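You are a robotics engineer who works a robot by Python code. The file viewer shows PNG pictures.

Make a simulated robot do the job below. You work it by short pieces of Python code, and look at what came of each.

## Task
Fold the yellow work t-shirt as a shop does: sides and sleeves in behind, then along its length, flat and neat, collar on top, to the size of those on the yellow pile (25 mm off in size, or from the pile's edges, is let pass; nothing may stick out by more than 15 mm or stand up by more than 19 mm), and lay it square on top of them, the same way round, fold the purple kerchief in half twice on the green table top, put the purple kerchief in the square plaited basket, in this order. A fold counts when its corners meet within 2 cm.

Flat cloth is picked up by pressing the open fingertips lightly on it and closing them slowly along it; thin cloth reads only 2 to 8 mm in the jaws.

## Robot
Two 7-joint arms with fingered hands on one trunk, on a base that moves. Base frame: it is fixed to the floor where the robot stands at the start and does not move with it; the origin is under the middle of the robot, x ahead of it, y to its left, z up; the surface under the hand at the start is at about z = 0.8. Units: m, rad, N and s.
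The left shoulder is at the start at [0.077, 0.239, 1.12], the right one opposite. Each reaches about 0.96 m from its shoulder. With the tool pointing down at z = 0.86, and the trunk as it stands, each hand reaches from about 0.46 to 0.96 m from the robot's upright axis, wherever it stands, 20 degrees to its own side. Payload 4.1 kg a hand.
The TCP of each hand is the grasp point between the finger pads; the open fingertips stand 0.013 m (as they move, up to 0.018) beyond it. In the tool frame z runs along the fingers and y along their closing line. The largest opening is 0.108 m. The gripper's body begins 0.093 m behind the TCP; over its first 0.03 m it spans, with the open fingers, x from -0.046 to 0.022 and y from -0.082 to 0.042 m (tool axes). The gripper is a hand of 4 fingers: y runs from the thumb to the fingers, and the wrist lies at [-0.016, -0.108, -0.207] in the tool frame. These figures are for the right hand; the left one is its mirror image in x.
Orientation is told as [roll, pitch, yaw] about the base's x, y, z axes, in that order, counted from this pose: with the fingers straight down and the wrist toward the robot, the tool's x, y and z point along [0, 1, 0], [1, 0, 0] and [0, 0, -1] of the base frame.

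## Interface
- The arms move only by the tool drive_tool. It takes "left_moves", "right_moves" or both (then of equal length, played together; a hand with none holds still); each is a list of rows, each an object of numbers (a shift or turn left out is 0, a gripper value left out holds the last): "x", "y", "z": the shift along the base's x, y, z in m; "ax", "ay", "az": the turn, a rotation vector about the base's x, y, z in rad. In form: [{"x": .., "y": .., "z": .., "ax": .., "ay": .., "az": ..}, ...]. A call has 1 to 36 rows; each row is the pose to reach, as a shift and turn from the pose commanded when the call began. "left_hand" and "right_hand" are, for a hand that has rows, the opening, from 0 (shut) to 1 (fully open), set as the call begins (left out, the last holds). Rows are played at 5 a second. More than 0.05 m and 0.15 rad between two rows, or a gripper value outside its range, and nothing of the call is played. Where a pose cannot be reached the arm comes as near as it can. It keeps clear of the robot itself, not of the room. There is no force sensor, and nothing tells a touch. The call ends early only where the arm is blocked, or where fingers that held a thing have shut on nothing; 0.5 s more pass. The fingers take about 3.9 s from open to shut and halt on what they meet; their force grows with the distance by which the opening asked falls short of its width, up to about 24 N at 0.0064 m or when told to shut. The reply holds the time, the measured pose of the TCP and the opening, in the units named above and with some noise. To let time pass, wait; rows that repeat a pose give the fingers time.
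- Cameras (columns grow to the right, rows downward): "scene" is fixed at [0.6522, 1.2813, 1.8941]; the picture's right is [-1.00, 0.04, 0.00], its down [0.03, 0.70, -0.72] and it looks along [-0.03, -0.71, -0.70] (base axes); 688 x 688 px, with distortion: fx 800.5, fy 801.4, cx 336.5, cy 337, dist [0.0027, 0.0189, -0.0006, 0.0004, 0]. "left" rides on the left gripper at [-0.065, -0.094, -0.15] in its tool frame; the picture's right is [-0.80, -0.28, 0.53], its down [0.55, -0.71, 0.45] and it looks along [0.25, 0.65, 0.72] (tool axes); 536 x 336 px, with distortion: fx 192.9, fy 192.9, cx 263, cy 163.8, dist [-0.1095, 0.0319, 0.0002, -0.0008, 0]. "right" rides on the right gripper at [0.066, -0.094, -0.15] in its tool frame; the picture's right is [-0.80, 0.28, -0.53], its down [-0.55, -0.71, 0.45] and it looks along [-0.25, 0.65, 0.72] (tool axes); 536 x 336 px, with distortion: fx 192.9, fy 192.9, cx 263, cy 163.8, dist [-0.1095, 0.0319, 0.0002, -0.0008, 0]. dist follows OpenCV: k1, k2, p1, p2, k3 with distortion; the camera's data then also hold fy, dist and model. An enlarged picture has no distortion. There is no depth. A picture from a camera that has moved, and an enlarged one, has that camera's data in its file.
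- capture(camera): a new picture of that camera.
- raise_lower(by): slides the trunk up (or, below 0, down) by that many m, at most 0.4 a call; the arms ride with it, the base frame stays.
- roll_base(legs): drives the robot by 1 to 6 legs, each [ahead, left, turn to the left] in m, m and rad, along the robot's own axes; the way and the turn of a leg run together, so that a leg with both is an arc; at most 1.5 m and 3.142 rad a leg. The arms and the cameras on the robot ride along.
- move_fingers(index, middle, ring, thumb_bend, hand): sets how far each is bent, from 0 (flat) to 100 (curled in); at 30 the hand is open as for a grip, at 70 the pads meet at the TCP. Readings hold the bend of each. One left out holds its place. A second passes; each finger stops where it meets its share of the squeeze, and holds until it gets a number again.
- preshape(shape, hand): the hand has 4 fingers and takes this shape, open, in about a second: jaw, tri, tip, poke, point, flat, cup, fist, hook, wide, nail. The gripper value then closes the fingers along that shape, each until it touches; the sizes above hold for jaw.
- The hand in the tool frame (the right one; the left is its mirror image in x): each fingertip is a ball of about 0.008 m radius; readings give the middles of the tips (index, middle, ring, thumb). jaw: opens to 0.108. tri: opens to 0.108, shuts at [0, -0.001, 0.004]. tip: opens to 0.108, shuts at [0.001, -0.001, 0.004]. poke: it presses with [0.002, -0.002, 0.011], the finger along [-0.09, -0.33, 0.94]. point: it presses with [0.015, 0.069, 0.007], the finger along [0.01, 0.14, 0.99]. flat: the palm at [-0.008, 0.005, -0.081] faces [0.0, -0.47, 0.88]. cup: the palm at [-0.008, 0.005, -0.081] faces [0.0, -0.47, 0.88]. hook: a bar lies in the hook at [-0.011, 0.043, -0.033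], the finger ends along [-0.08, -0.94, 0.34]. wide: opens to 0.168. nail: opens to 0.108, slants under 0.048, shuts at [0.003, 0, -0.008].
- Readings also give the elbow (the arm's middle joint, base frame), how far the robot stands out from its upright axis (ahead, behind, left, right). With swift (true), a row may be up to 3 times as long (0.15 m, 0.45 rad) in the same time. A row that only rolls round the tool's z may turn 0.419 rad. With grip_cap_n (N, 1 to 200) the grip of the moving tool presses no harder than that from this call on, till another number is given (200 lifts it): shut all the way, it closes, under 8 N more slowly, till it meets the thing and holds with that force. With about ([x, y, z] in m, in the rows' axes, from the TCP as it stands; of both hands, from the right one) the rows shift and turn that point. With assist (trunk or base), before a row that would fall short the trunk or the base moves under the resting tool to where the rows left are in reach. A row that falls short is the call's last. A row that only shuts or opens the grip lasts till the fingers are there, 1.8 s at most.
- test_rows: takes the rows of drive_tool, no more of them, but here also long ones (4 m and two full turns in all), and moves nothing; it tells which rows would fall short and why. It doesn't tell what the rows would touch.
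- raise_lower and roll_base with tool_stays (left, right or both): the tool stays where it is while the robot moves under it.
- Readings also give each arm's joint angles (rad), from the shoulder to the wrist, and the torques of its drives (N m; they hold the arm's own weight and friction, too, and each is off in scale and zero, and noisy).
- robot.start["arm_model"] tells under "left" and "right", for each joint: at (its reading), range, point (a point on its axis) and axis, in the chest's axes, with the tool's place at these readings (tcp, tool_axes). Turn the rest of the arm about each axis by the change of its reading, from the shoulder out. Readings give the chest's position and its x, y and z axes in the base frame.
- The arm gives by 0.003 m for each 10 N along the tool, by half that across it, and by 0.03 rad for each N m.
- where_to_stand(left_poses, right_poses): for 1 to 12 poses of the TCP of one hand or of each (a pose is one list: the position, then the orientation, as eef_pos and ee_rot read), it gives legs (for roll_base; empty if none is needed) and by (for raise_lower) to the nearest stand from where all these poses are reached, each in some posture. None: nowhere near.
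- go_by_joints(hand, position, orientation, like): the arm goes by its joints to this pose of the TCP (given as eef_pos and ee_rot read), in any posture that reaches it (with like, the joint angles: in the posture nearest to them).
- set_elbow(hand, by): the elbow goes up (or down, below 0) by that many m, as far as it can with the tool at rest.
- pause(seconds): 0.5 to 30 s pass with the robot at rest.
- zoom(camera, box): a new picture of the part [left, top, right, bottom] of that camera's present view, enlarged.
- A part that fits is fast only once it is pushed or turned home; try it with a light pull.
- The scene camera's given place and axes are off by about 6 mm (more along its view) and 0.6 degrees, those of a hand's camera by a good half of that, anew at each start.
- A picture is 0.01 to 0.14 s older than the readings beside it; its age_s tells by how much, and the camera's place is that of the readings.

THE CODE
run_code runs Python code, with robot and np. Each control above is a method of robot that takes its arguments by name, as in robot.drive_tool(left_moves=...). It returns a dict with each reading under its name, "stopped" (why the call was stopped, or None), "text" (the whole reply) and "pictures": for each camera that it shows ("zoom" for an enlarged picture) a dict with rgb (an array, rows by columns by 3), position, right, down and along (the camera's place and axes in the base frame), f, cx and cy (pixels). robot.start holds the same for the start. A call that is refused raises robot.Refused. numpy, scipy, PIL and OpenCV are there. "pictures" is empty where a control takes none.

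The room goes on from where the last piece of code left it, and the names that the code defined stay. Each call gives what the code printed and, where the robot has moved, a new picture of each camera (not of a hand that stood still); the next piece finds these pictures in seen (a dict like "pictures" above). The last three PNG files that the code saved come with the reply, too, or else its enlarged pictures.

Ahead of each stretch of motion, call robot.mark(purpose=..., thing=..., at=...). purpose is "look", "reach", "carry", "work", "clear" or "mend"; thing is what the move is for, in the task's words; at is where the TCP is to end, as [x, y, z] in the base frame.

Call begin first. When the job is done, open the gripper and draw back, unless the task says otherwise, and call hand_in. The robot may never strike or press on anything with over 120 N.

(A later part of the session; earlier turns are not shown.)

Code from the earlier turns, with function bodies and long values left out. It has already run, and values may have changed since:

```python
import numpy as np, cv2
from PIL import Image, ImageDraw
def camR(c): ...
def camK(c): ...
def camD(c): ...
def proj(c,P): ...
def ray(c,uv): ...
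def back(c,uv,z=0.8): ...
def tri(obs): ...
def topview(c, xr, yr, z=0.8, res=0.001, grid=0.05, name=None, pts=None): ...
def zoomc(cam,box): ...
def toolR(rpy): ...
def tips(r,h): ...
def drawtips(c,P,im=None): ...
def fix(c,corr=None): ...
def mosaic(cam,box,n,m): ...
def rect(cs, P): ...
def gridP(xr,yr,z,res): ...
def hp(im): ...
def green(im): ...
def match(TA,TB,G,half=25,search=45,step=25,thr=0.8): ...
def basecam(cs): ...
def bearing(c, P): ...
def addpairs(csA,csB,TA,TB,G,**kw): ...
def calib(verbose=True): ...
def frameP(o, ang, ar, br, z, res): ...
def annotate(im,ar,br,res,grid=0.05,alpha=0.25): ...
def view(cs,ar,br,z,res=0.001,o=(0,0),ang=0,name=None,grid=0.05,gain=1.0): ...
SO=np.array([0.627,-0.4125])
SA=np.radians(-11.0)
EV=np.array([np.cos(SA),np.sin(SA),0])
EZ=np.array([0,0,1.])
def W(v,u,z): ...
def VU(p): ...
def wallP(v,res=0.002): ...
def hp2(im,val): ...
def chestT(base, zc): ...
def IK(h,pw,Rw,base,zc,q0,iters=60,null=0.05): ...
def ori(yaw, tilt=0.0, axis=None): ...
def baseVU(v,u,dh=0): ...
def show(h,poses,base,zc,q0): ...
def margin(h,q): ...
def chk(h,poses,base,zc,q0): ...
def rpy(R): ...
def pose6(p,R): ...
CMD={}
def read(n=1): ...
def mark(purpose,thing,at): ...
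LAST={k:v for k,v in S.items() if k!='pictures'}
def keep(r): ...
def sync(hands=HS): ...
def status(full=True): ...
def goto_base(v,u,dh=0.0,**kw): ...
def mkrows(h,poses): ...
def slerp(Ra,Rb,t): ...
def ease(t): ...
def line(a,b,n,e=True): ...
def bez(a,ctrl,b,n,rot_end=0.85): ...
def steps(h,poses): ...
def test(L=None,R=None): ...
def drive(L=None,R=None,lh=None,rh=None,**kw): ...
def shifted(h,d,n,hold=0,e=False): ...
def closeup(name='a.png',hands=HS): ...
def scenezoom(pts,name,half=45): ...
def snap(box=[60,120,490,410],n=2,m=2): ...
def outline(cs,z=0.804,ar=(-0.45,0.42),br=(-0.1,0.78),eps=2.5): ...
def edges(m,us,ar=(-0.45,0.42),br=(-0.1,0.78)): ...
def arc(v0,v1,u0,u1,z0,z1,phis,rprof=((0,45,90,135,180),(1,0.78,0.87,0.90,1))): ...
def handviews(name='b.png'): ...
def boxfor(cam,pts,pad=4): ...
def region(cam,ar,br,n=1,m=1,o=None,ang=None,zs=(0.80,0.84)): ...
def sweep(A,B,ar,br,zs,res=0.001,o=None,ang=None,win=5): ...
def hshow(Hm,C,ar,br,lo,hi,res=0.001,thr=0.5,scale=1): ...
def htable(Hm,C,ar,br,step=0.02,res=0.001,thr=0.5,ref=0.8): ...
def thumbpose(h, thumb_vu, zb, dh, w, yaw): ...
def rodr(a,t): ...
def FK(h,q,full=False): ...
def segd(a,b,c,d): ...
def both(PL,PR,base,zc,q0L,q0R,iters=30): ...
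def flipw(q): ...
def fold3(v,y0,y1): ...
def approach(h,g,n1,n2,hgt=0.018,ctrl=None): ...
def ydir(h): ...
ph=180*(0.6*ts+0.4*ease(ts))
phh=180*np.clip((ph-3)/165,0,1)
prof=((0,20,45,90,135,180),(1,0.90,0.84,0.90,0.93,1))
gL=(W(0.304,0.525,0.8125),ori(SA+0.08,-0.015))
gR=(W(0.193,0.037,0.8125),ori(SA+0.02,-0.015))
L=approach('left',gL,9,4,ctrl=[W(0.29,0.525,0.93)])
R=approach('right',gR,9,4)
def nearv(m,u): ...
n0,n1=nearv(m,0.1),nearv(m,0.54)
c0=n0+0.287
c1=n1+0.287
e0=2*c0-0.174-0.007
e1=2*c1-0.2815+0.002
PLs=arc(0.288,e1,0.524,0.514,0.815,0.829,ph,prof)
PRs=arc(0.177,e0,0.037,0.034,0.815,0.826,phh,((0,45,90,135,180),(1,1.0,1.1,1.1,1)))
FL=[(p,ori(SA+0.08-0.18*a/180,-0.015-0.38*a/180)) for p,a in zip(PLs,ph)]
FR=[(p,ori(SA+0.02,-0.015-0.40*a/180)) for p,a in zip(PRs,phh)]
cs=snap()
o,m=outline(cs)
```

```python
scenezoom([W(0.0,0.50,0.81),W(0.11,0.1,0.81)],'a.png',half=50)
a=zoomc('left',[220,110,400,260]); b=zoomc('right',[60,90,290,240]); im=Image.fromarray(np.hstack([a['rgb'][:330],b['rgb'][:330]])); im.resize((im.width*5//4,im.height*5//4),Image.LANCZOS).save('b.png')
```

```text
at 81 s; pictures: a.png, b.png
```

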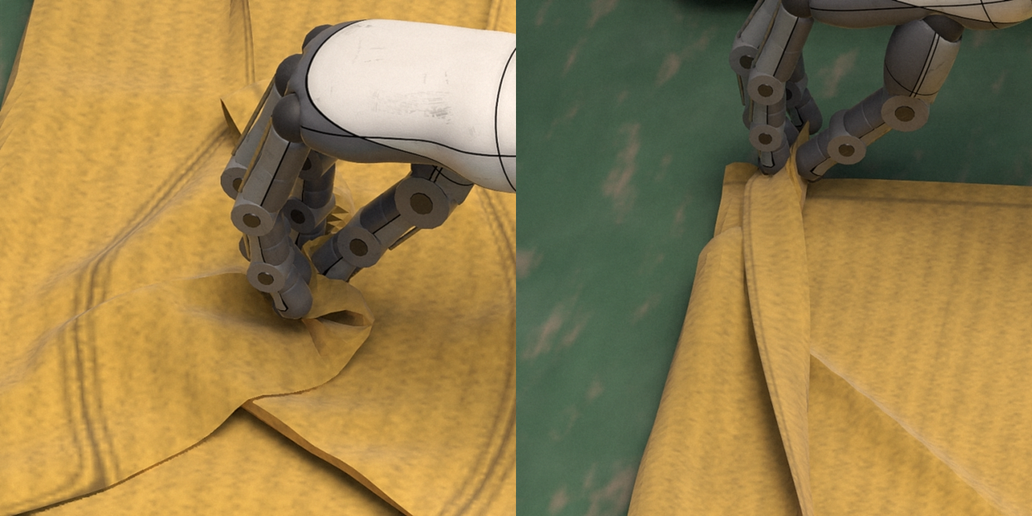

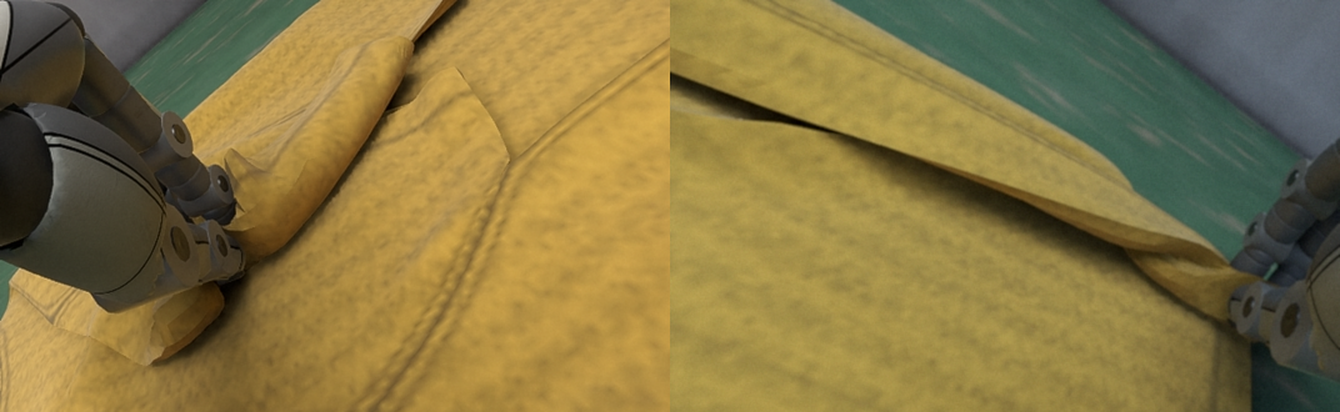

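```python
R=line(CMD['right'],(CMD['right'][0]-0.018*EV+0.002*EZ,CMD['right'][1]),4)
drive(None,R)
eL=(W(-0.035,0.514,0.853),ori(SA-0.05,0.0)); eR=(W(0.07,0.034,0.853),ori(SA,0.0))
L=bez(CMD['left'],[CMD['left'][0]-0.012*EV+0.008*EZ],eL,7,1.0); R=bez(CMD['right'],[CMD['right'][0]-0.018*EV+0.006*EZ],eR,7,1.0)
if test(L,R):
    mark('clear','yellow work t-shirt',eL[0])
    drive(L,R,0.3,0.3); status(False)
    scenezoom([W(0.0,0.50,0.81),W(0.10,0.1,0.81)],'a.png',half=50); handviews()
    cs=snap(); o,m=outline(cs); edges(m,[0.02,0.05,0.1,0.15,0.2,0.3,0.4,0.45,0.5,0.55,0.6,0.65])
    view(cs,(-0.22,0.25),(-0.08,0.78),0.808,0.001,o=SO,ang=SA,name='c.png')
```

```text
L steps [0.005 0.068]
R steps [0.006 0.071]
every row is in reach
t 84.0 stopped None base vu [-0.5007  0.0643] dh -0.005 chest z 1.1986
  left vu [-0.0339  0.5146] z 0.8512 rot [ 0.     0.002 -0.237] w 0.0336 err [ 0.0012  0.0004 -0.0018] tipz [0.8389 0.8396 0.8429 0.8392]
  right vu [0.0714 0.0337] z 0.8523 rot [-0.005 -0.004 -0.188] w 0.0315 err [ 0.0013 -0.0005 -0.0007] tipz [0.8396 0.8408 0.8446 0.8407]
u 0.02 far 0.138 near -0.133 w 0.271
u 0.05 far 0.138 near -0.138 w 0.276
u 0.10 far 0.137 near -0.074 w 0.211
u 0.15 far 0.137 near -0.030 w 0.167
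u 0.20 far 0.136 near -0.029 w 0.165
u 0.30 far 0.130 near -0.156 w 0.286
u 0.40 far 0.123 near -0.159 w 0.282
u 0.45 far 0.121 near -0.159 w 0.280
u 0.50 far 0.118 near -0.160 w 0.278
u 0.55 far 0.116 near -0.161 w 0.277
u 0.60 far 0.112 near -0.161 w 0.273
u 0.65 far 0.106 near -0.158 w 0.264
at 84 s; pictures: scene, right, left, a.png, b.png, c.png
```

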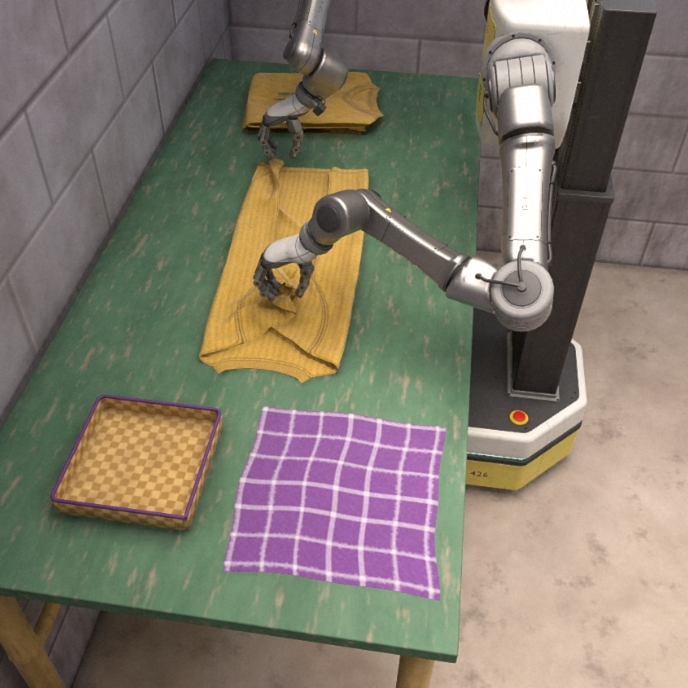

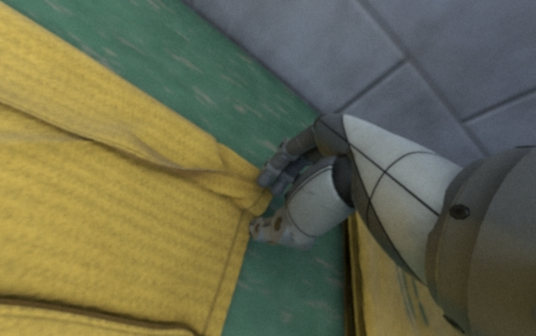

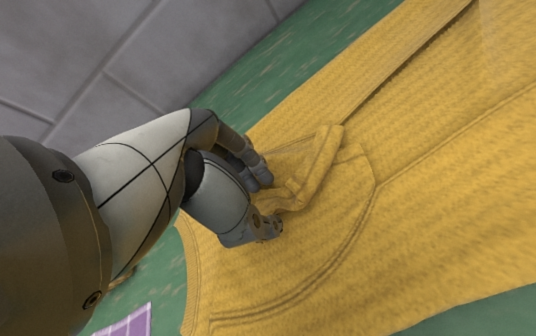

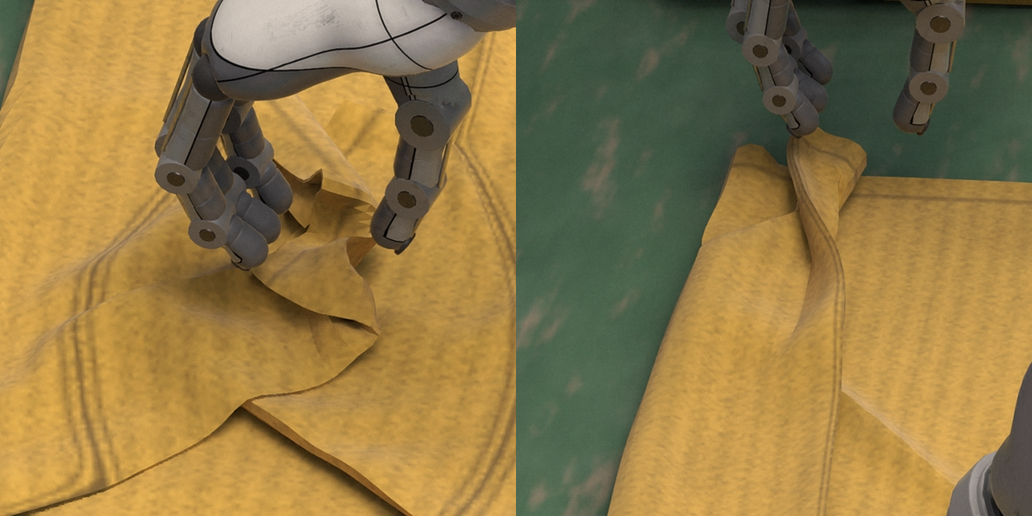

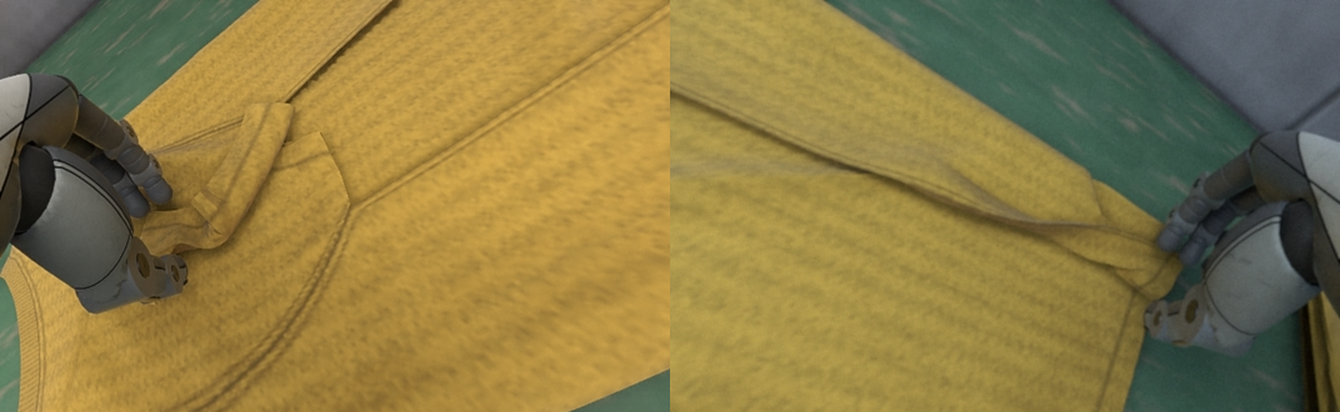

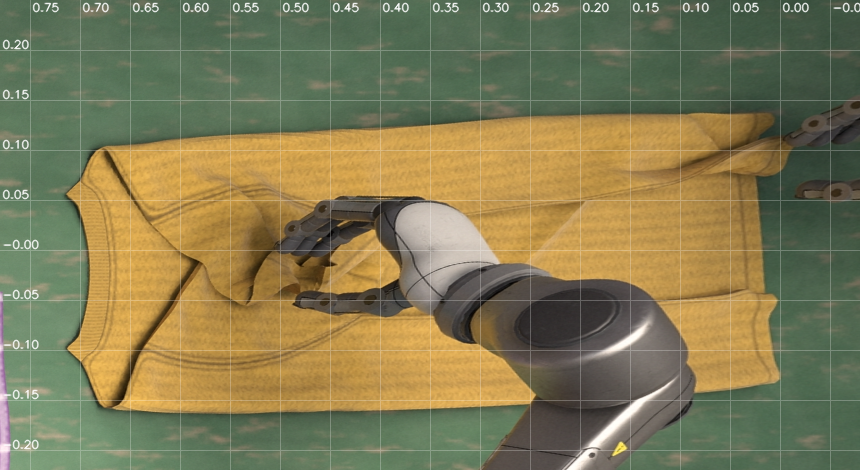

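```python
ar,br=(-0.10,0.10),(0.36,0.62)
A=region('left',ar,br,2,2); B=region('scene',ar,br)
Hm,C=sweep(A,B,ar,br,np.arange(0.798,0.84,0.001),win=4); htable(Hm,C,ar,br)
Image.fromarray(np.hstack([view(A,ar,br,0.82,0.0005,o=SO,ang=SA),view(B,ar,br,0.82,0.0005,o=SO,ang=SA)])).save('a.png')
ar,br=(0.0,0.16),(-0.02,0.2)
A=region('right',ar,br,2,2); B=region('scene',ar,br)
Hm,C=sweep(A,B,ar,br,np.arange(0.798,0.84,0.001),win=4); htable(Hm,C,ar,br)
Image.fromarray(np.hstack([view(A,ar,br,0.82,0.0004,o=SO,ang=SA,grid=0.02),view(B,ar,br,0.82,0.0004,o=SO,ang=SA,grid=0.02)])).save('b.png')
```

```text
610  590  570  550  530  510  490  470  450  430  410  390  370
   90   12    .    .   24    .   10   11   12   14   15   12   11   11
   70   26    .    .   37    9    8    8    8    8   11   11    8    8
   50   35    .    .   12    3   12    9    8   16   19   39   23    8
   30    .    .    .    .    .   18   11   32   35   20    .   16    6
   10    .    .   12   25   35   19    .   13   -1    9    3   21   24
  -10   21    .   14   31   30   24   11    2   27    7    3   29    .
  -30   15   29   29   22   28   26    2   23    8    8   13   -2   37
  -50   14   12    9    5    4    9    3   39   19   16    .    .   12
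  -70   16   10    9    9   10    8    8    8   10   10   12   14   13
  -90   12    9    8    8   11    8    8    7    8    9    9   10    8
       190  170  150  130  110   90   70   50   30   10  -10
  150   12   27   16   14   15   13   12   10   11    4    .
  130   13   14   16   18   18   14   15   15   15    1    0
  110   16   20   21   21   21   20   18   17   15   16    5
   90   11   17   13   12   13   21   23   21   22   23    5
   70   23   24   16   35   13    7   13    3    3   22   27
   50   14   15   14    3    3    3    3    3    3    4    5
   30    3    3    3    3    3    3    3    3    4    5    1
   10    3    3    3    3    3    3    3    3    4    5    0
at 84 s; pictures: a.png, b.png
```

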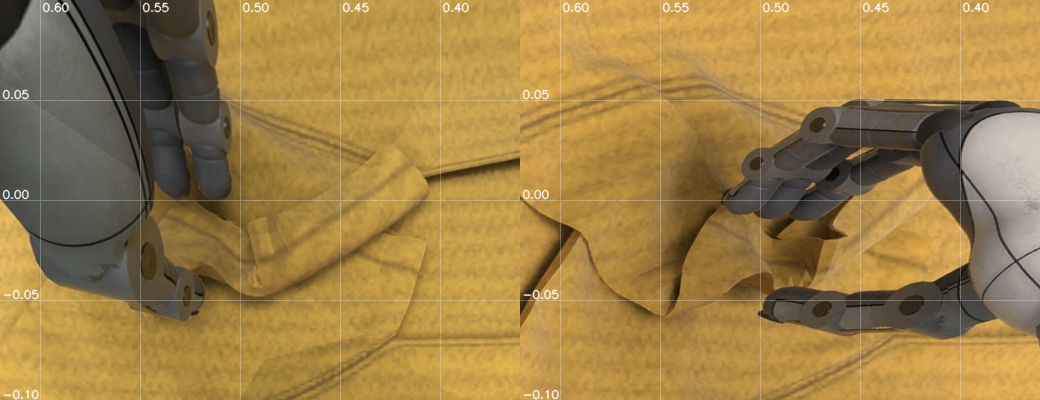

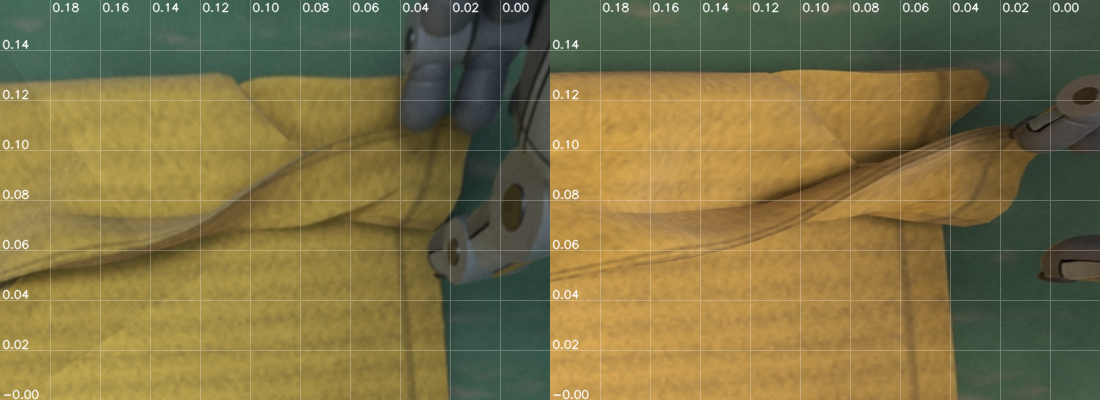

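```python
def fingerpose(h,vu,zb,tilt,yaw,w):
    ax=np.array([-np.sin(yaw),np.cos(yaw),0]); R=ori(yaw,tilt,ax)
    return (W(vu[0],vu[1],zb+0.008)-R@np.array([0,w/2+0.008,0.004]),R)
sL=fingerpose('left',(0.026,0.508),0.8155,0.40,SA,0.033); sR=fingerpose('right',(0.127,0.043),0.8155,0.40,SA,0.032)
L=bez(CMD['left'],[sL[0]+0.035*EZ+0.005*EV],sL,7); R=bez(CMD['right'],[sR[0]+0.035*EZ+0.005*EV],sR,7)
n=14; tt=np.arange(1,n+1)/n
L+=[fingerpose('left',(0.026-0.13*t,0.508+0.004*t),0.8155-0.0015*min(1,2*t),0.40,SA,0.033) for t in tt]
R+=[fingerpose('right',(0.127-0.10*t,0.043),0.8155-0.005*min(1,1.5*t),0.40,SA,0.032) for t in tt]
if test(L,R):
    mark('work','yellow work t-shirt',L[-1][0])
    drive(L,R); status(False)
    scenezoom([W(-0.03,0.50,0.81),W(0.07,0.1,0.81)],'a.png',half=55); handviews()
    cs=snap(); o,m=outline(cs); edges(m,[0.03,0.05,0.1,0.15,0.2,0.3,0.4,0.45,0.5,0.55,0.6,0.65])
    view(cs,(-0.22,0.25),(-0.08,0.78),0.808,0.001,o=SO,ang=SA,name='c.png')
```

```text
L steps [0.011 0.08 ]
R steps [0.01  0.079]
every row is in reach
t 88.7 stopped None base vu [-0.5007  0.0643] dh -0.005 chest z 1.1982
  left vu [-0.123   0.5124] z 0.8339 rot [-0.005  0.398 -0.19 ] w 0.0333 err [ 0.002   0.0001 -0.0013] tipz [0.8125 0.8134 0.8162 0.8318]
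  right vu [0.0076 0.0431] z 0.8308 rot [ 0.004  0.398 -0.187] w 0.0315 err [ 0.0012 -0.0001 -0.0007] tipz [0.8098 0.8099 0.8136 0.8294]
u 0.03 far 0.078 near -0.142 w 0.220
u 0.05 far 0.083 near -0.118 w 0.201
u 0.10 far 0.099 near -0.045 w 0.144
u 0.15 far 0.107 near -0.027 w 0.134
u 0.20 far 0.110 near -0.037 w 0.147
u 0.30 far 0.119 near -0.157 w 0.276
u 0.40 far 0.118 near -0.160 w 0.278
u 0.45 far 0.115 near -0.160 w 0.275
u 0.50 far 0.112 near -0.161 w 0.273
u 0.55 far 0.109 near -0.162 w 0.271
u 0.60 far 0.105 near -0.161 w 0.266
u 0.65 far 0.103 near -0.158 w 0.261
at 89 s; pictures: scene, right, left, a.png, b.png, c.png
```

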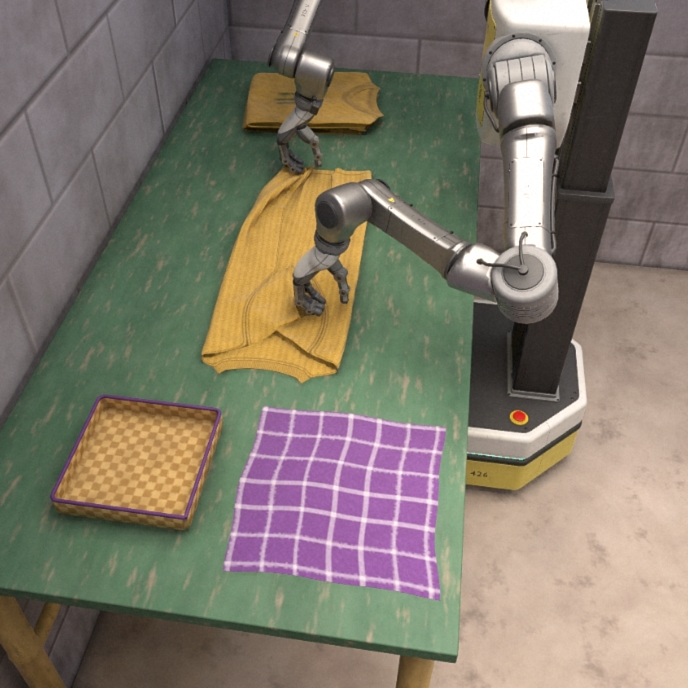

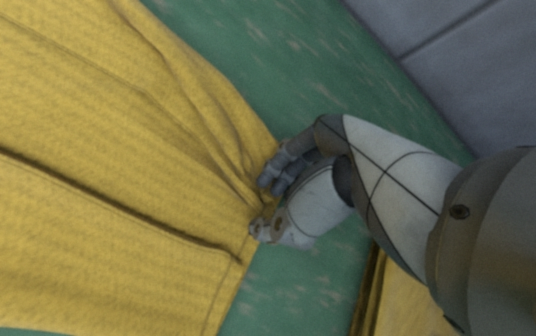

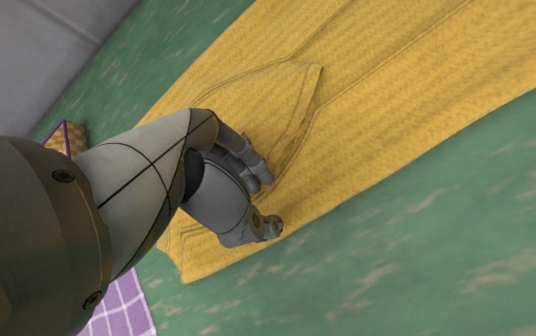

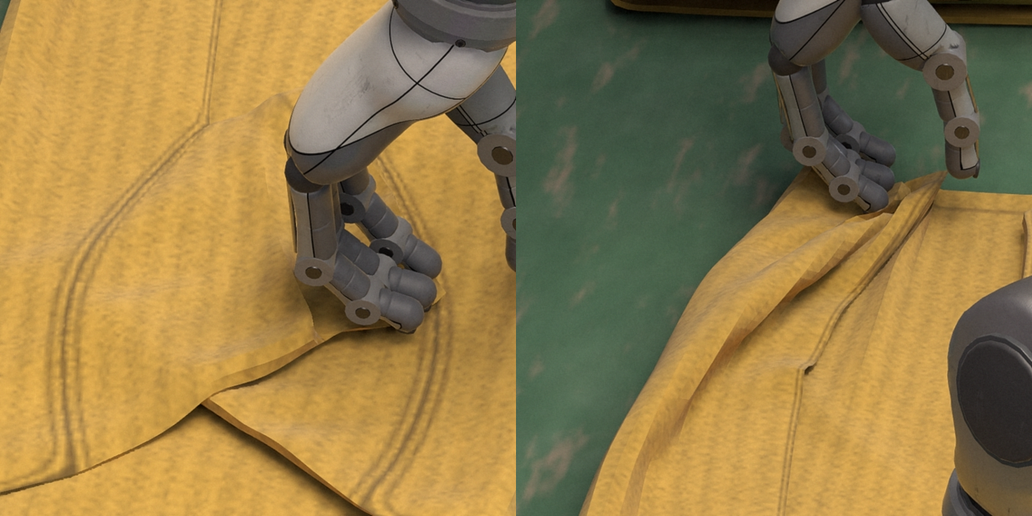

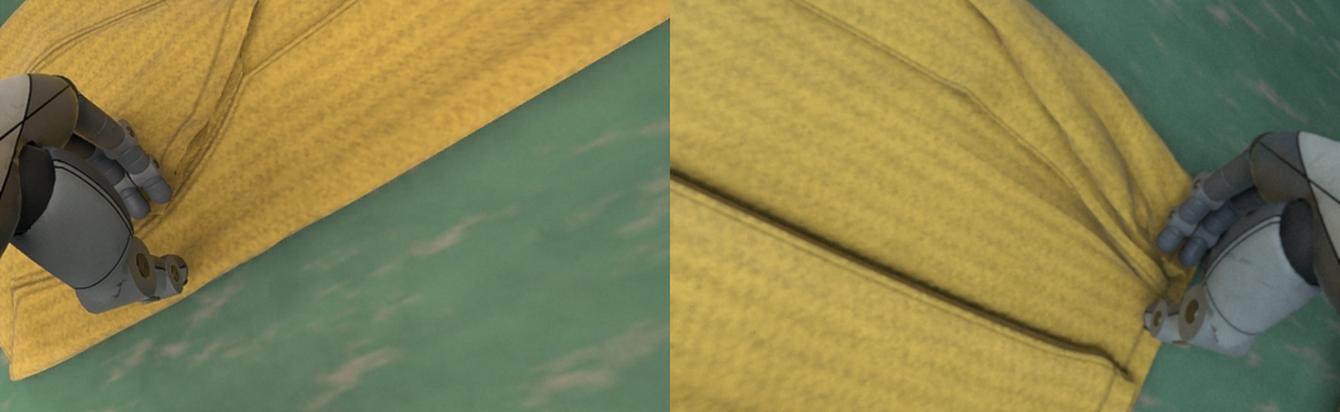

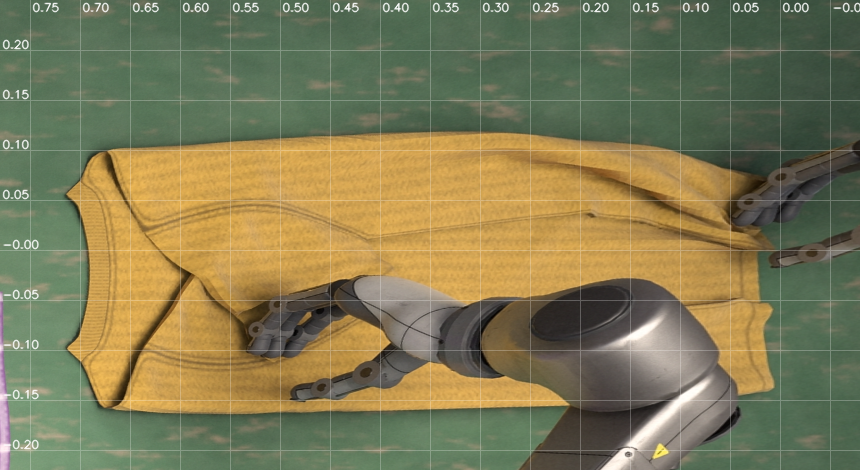

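```python
ar,br=(-0.06,0.14),(-0.02,0.3)
A=region('right',ar,br,2,2); B=region('scene',ar,br)
Hm,C=sweep(A,B,ar,br,np.arange(0.798,0.84,0.001),win=4); htable(Hm,C,ar,br)
Image.fromarray(np.hstack([view(A,ar,br,0.812,0.0005,o=SO,ang=SA,grid=0.02),view(B,ar,br,0.812,0.0005,o=SO,ang=SA,grid=0.02)])).save('b.png')
scenezoom([W(0.03,0.05,0.81)],'a.png',half=30)
b=zoomc('right',[190,130,300,260]); Image.fromarray(b['rgb']).resize((1072,b['rgb'].shape[0]*2),Image.LANCZOS).save('c.png')
print(VU(tips(LAST,'right')))
```

```text
290  270  250  230  210  190  170  150  130  110   90   70   50   30   10  -10
  130    .    .    0    0    1    0    0    0   -1    1    0   -1   -1    1   15   17
  110    .    5   12   18   19   17   16   13    1   13   14    0    1    6    3   13
   90    5   10   25   29   26   30   28   28   25   22   17   17    7   10    .    .
   70    8    8    8    9   19   34   37   34   34   23   21   18   11   13   21    4
   50    8    8    8    8    9   10   19   28   25   27   26   16   17   26   33    8
   30    4    3    3    6    6    9    8    9    8   21   22    5   26   24   19   -1
   10    3    4    4    6    6    8    9   11    8   13   16   17   20   17    .   25
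  -10    3    4    5    4    4    4    4    4    4    4    4    4    4    6   -2   39
  -30    .    5    4    4    4   29   28    .    .    4    4    4    4    4    5   38
  -50    .   10   23    7    .    .    .   38   28   15   13   15    8   10    8   25
[[ 0.0268  0.0522]
 [ 0.0289  0.0336]
 [ 0.0297  0.0166]
 [-0.0172  0.0406]]
at 89 s; pictures: b.png, a.png, c.png
```

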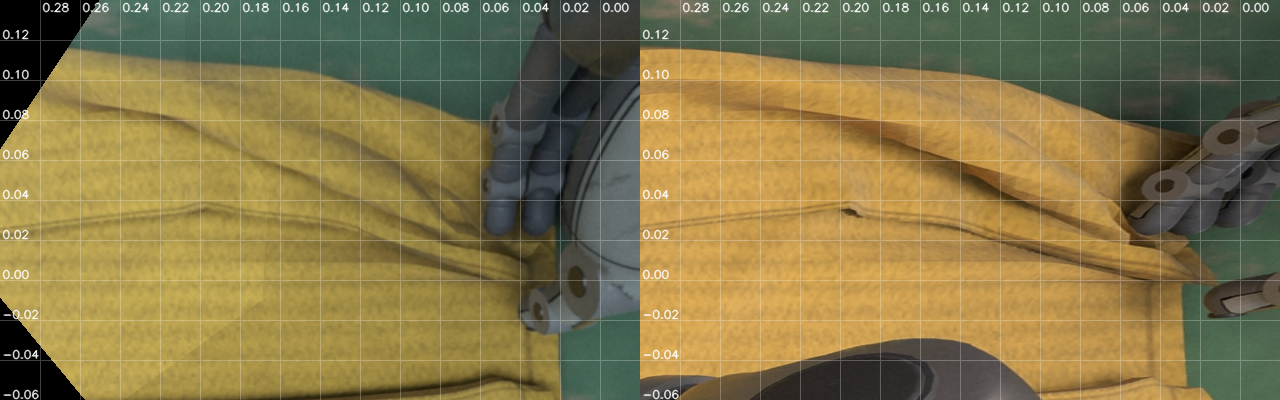

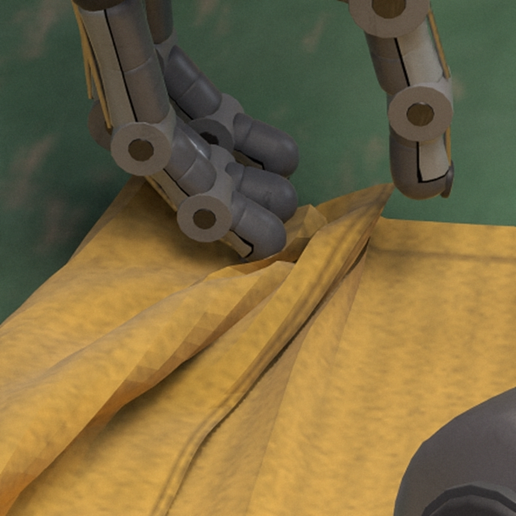

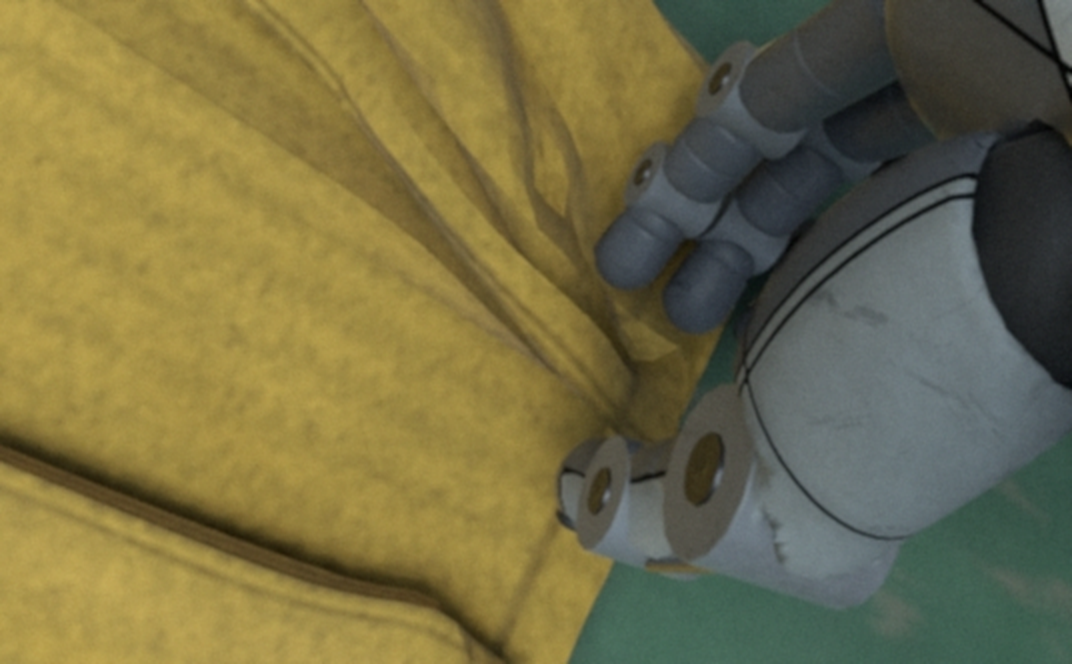

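```python
n=11; tt=np.arange(1,n+1)/n
R=[fingerpose('right',(0.027+0.065*t,0.043),0.8105-0.003*min(1,3*t),0.40-0.15*t,SA,0.032) for t in tt]
eL=(W(-0.10,0.50,0.89),ori(SA-0.1,0.0))
L=bez(CMD['left'],[CMD['left'][0]+0.04*EZ],eL,n)
if test(L,R):
    mark('mend','yellow work t-shirt',R[-1][0])
    drive(L,R); status(False)
    scenezoom([W(-0.03,0.50,0.81),W(0.07,0.1,0.81)],'a.png',half=55); handviews()
    cs=snap(); o,m=outline(cs); edges(m,[0.03,0.05,0.1,0.15,0.2,0.3,0.4,0.45,0.5,0.55,0.6,0.65])
    view(cs,(-0.22,0.25),(-0.08,0.78),0.808,0.001,o=SO,ang=SA,name='c.png')
```

```text
L steps [0.007 0.053]
R steps [0.006 0.014]
every row is in reach
t 91.5 stopped None base vu [-0.5007  0.0643] dh -0.005 chest z 1.1982
  left vu [-0.0988  0.5005] z 0.8890 rot [ 0.004  0.004 -0.288] w 0.0333 err [ 0.0013  0.0003 -0.001 ] tipz [0.8766 0.8773 0.8807 0.877 ]
  right vu [0.0705 0.0423] z 0.8245 rot [ 0.     0.251 -0.194] w 0.0318 err [ 0.0006 -0.0008 -0.0008] tipz [0.8061 0.8066 0.8107 0.8194]
u 0.03 far 0.125 near -0.123 w 0.248
u 0.05 far 0.127 near -0.109 w 0.236
u 0.10 far 0.129 near -0.102 w 0.231
u 0.15 far 0.127 near -0.089 w 0.216
u 0.20 far 0.127 near -0.076 w 0.203
u 0.30 far 0.125 near -0.156 w 0.281
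u 0.40 far 0.119 near -0.160 w 0.279
u 0.45 far 0.116 near -0.159 w 0.275
u 0.50 far 0.113 near -0.161 w 0.274
u 0.55 far 0.110 near -0.162 w 0.272
u 0.60 far 0.105 near -0.161 w 0.266
u 0.65 far 0.103 near -0.158 w 0.261
at 91 s; pictures: scene, right, left, a.png, b.png, c.png
```

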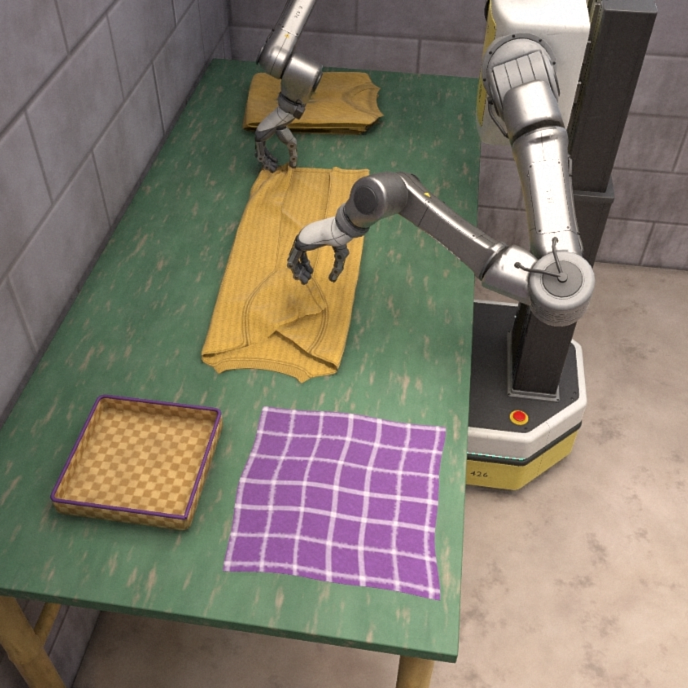

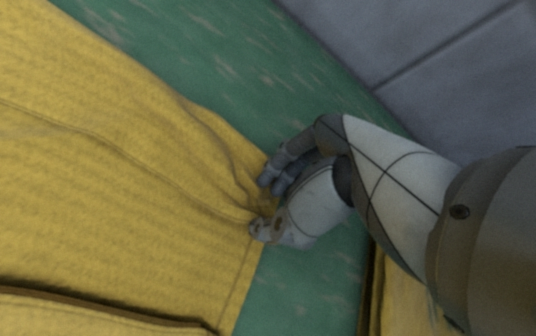

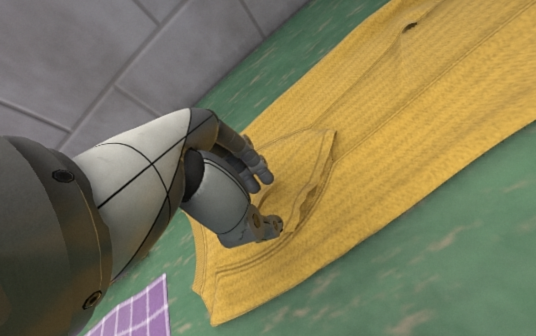

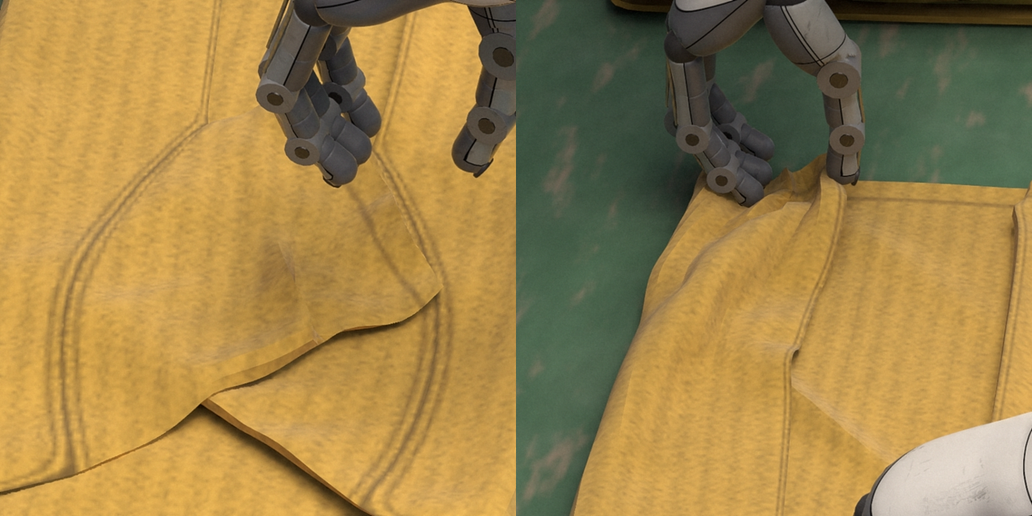

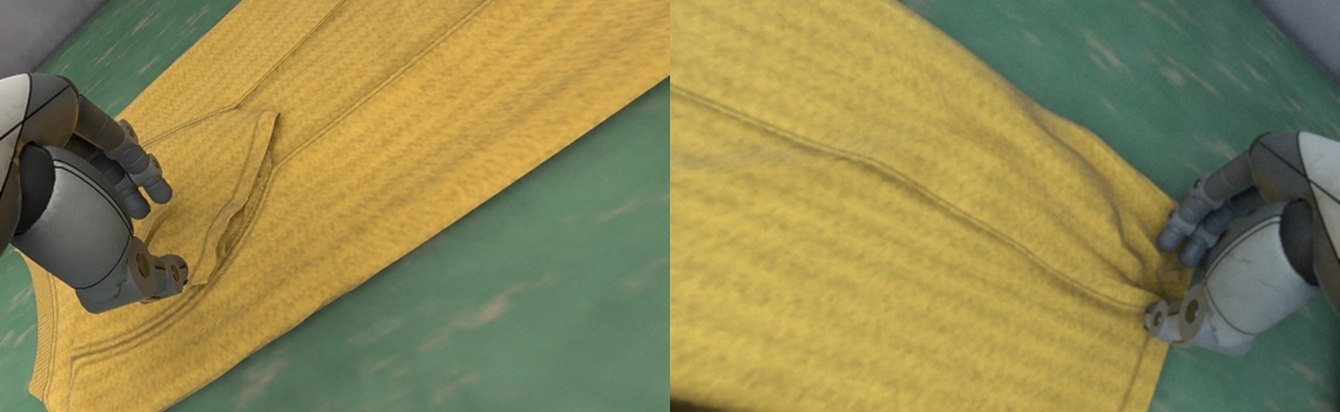

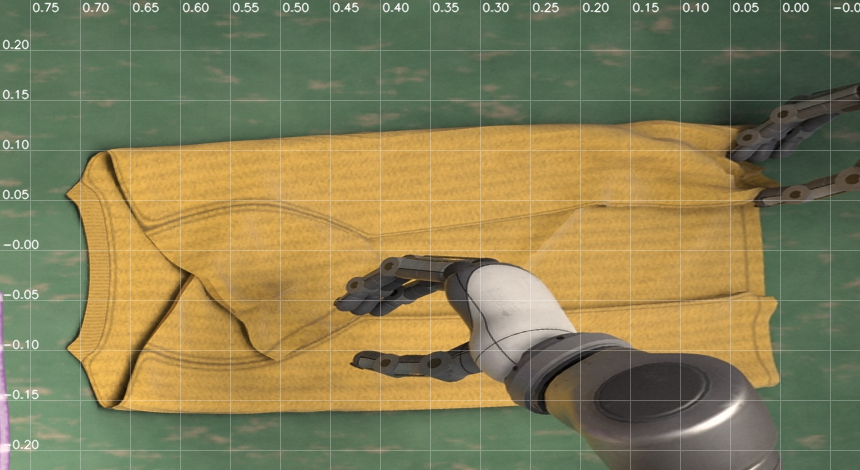

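```python
ar,br=(-0.02,0.14),(-0.02,0.26)
A=region('right',ar,br,2,2); B=region('scene',ar,br)
Hm,C=sweep(A,B,ar,br,np.arange(0.798,0.84,0.001),win=3); htable(Hm,C,ar,br,step=0.01)
Image.fromarray(np.hstack([view(A,ar,br,0.815,0.0004,o=SO,ang=SA,grid=0.02),view(B,ar,br,0.815,0.0004,o=SO,ang=SA,grid=0.02)])).save('b.png')
b=zoomc('right',[200,140,300,260]); Image.fromarray(b['rgb']).resize((1072,b['rgb'].shape[0]*2),Image.LANCZOS).save('c.png')
print(VU(tips(LAST,'right')),LAST['right_bend'],LAST['right_fingertips'])
```

```text
255  245  235  225  215  205  195  185  175  165  155  145  135  125  115  105   95   85   75   65   55   45   35   25   15    5   -5  -15
  135    8   10    8   13   12    7   13    4    3    2   10   11   13   13   10    3    0    8    9    6    4   16   18   17   20    7   36    5
  125   13   14   15   16   16   15   12   11    9    8    7    9   12   13   10    8    8   12   12    9    9    .   28   31   23    .    6    4
  115   17   18   18   20   20   20   19   17   16   10    1   17   18   19   21   18   18   18   16   13   31    1   -1   32    2   35    6    7
  105   23   23   22   24   26   27   28   29   23   23   26   24   23   20   19   18   29   23   18   13   34   -1    0    7    5   26   11    7
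   95   12   12   14   14   14   20   27   28   28   26   31   31   31   23   21   23   25   29    6   34   18   22   21   18   17   16   14   -2
   85    9    9    9    8   10    9   16   28   25   23   31   39   31   30   29   26   25   17   21   19   17   36   37   37   17   16   14   -2
   75    8    8    8    8    8    9   10   13   20   14   13   16   19   22   33   28   26   25   24   19   15   15   13    7    1   19   25   21
   65    8    8    8    8    8    9    8   15   14   14   13   11    9    8   12   14   17   19   21   17   15   11   11   13    .   38   32   24
   55    8    8    8    8    9   10   16   16   12   12   12   10    8    8   10   15   17   21   20   16   20   10    9    1   -2   12   11   13
   45    8    8    7    8    9   11   16   16   11   11   11   10    8    7    9   14   18   22   28   23   21    4   33   18   38   38    2   -2
   35    0    1   10    8    8    7   20   14   14   12   12   11   11    4    4   12   13   15   15    9    5    4    4    5    5    4    2    0
   25    3    4    6   10    0   11    4    4    3    3    3    3    4    4    4    4    4    5    6    6    5    4    4    4    5    5    3    4
   15    2    4   -1   11   10    4    4    3    3    4    4    3    3    4    4    4    4    6    6    5    4    4    4    4    5    5    2    2
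    5    .    .   13    5    4    4    4    4    3    3    4    3    3    4    4    4    6    6    5    4    4    4    4    4    5    4    1    2
   -5    .    .    1    5    4    4    4    3    4    4    3    4    4    4    4    5    6    5    4    4    4    4    4    4    5    5    2    1
  -15    .    .    .    .    3    4    4    4    4    3    3    4    4    4    5    6    5    4    4    4    4    3    4    4    5    5    4    9
[[0.0922 0.0516]
 [0.0923 0.0331]
 [0.0935 0.0156]
 [0.045  0.04  ]] [58.0, 58.0, 58.0, 58.0] [[0.0093, 0.0236, 0.0047], [-0.0092, 0.0236, 0.0042], [-0.0267, 0.0238, -0.0001], [-0.0024, -0.0254, 0.0035]]
at 91 s; pictures: b.png, c.png
```

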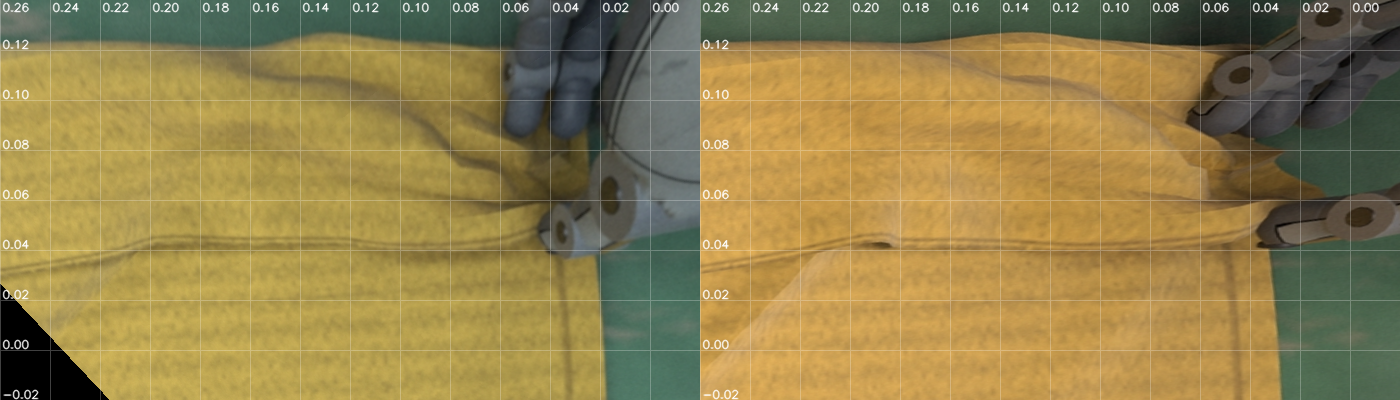

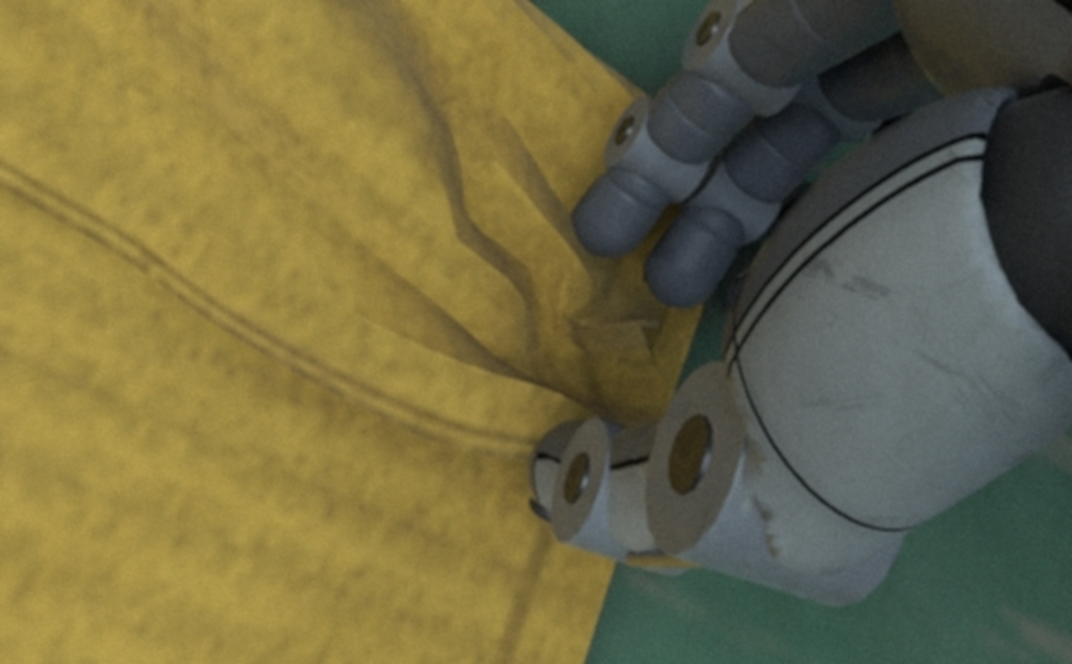

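```python
fp=lambda tilt,w,zb=0.8068: fingerpose('right',(0.092,0.043),zb,tilt,SA,w)
mark('mend','yellow work t-shirt',fp(0.03,0.032)[0])
drive(None,[fp(0.34,0.032),fp(0.42,0.032)])
keep(robot.move_fingers(thumb_bend=66,hand='right')); print(LAST['right_fingertips'],VU(tips(LAST,'right')))
drive(None,[fp(0.32,0.032),fp(0.2,0.032,0.8063),fp(0.08,0.032,0.8058),fp(0.0,0.032,0.8055)]); status(False); print(LAST['right_fingertips'],VU(tips(LAST,'right')))
b=zoomc('right',[200,140,300,260]); Image.fromarray(b['rgb']).save('c.png')
```

```text
[[0.0093, 0.0236, 0.0047], [-0.0103, 0.0242, 0.0054], [-0.0267, 0.0238, -0.0001], [0.0, -0.0141, 0.0036]] [[0.0925 0.0524]
 [0.0927 0.0328]
 [0.0945 0.0164]
 [0.0585 0.0432]]
t 94.4 stopped None base vu [-0.5007  0.0643] dh -0.005 chest z 1.1982
  left vu [-0.0985  0.5005] z 0.8887 rot [ 0.004  0.004 -0.288] w 0.0333 err [ 0.0016  0.0002 -0.0013] tipz [0.8763 0.877  0.8804 0.8767]
  right vu [0.0691 0.0428] z 0.8177 rot [ 0.002 -0.002 -0.192] w 0.0231 err [ 0.001  -0.0004  0.0002] tipz [0.8059 0.8055 0.8098 0.8061]
[[0.0083, 0.0225, 0.0039], [-0.0102, 0.0243, 0.0042], [-0.0267, 0.0238, -0.0001], [0.0, -0.0141, 0.0036]] [[0.0916 0.0511]
 [0.0934 0.0326]
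 [0.0929 0.0161]
 [0.055  0.0428]]
at 94 s; pictures: scene, right, c.png
```

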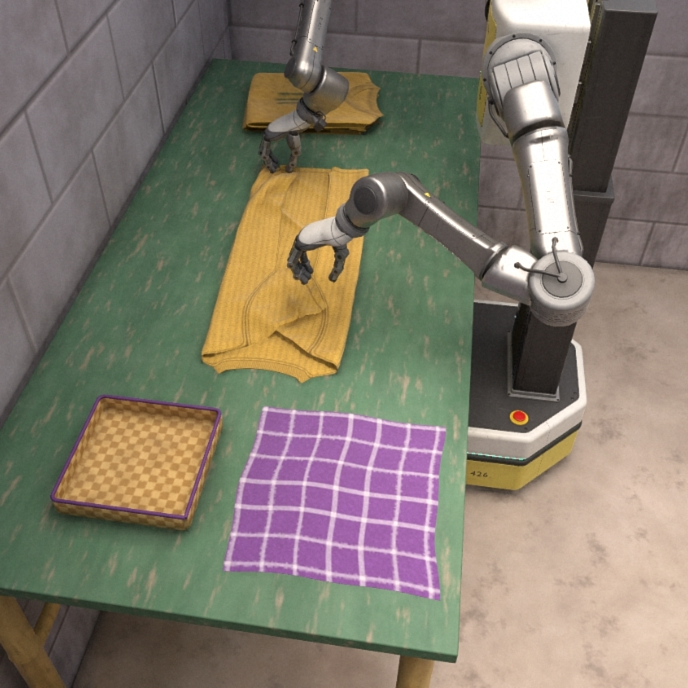

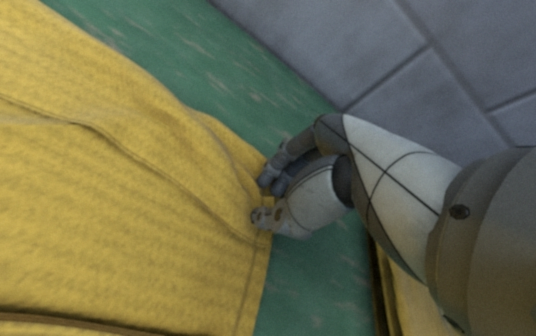

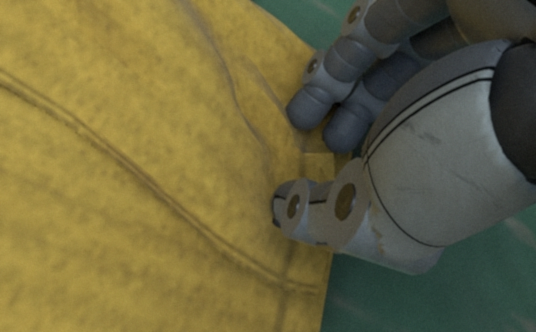

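```python
keep(robot.move_fingers(thumb_bend=50,hand='right')); print(LAST['right_fingertips'],VU(tips(LAST,'right')))
b=zoomc('right',[180,130,300,280]); Image.fromarray(b['rgb']).save('b.png')
R=line(CMD['right'],(CMD['right'][0]+0.05*EZ,CMD['right'][1]),4)
mark('clear','yellow work t-shirt',R[-1][0])
drive(None,R); status(False)
scenezoom([W(0.05,0.15,0.81)],'a.png',half=60)
cs=snap(); o,m=outline(cs); edges(m,[0.03,0.05,0.1,0.15,0.2,0.3,0.4,0.45,0.5,0.55,0.6,0.65])
view(cs,(-0.22,0.25),(-0.08,0.78),0.808,0.001,o=SO,ang=SA,name='c.png')
```

```text
[[0.0083, 0.0225, 0.0039], [-0.0102, 0.0243, 0.0042], [-0.0267, 0.0238, -0.0001], [-0.0034, -0.0332, 0.0027]] [[0.0916 0.0509]
 [0.0934 0.0324]
 [0.0929 0.0159]
 [0.0359 0.0393]]
t 96.7 stopped None base vu [-0.5007  0.0643] dh -0.005 chest z 1.1982
  left vu [-0.0985  0.5005] z 0.8887 rot [ 0.004  0.004 -0.288] w 0.0333 err [ 0.0016  0.0002 -0.0013] tipz [0.8763 0.877  0.8804 0.8767]
  right vu [0.0689 0.043 ] z 0.8668 rot [ 0.     0.    -0.194] w 0.0447 err [ 0.0008 -0.0001 -0.0007] tipz [0.8545 0.8546 0.8589 0.8561]
u 0.03 far 0.126 near -0.123 w 0.249
u 0.05 far 0.126 near -0.109 w 0.235
u 0.10 far 0.126 near -0.101 w 0.227
u 0.15 far 0.125 near -0.088 w 0.213
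u 0.20 far 0.125 near -0.075 w 0.200
u 0.30 far 0.125 near -0.156 w 0.281
u 0.40 far 0.119 near -0.160 w 0.279
u 0.45 far 0.116 near -0.159 w 0.275
u 0.50 far 0.113 near -0.160 w 0.273
u 0.55 far 0.109 near -0.162 w 0.271
u 0.60 far 0.105 near -0.161 w 0.266
u 0.65 far 0.103 near -0.158 w 0.261
at 97 s; pictures: scene, right, b.png, a.png, c.png
```

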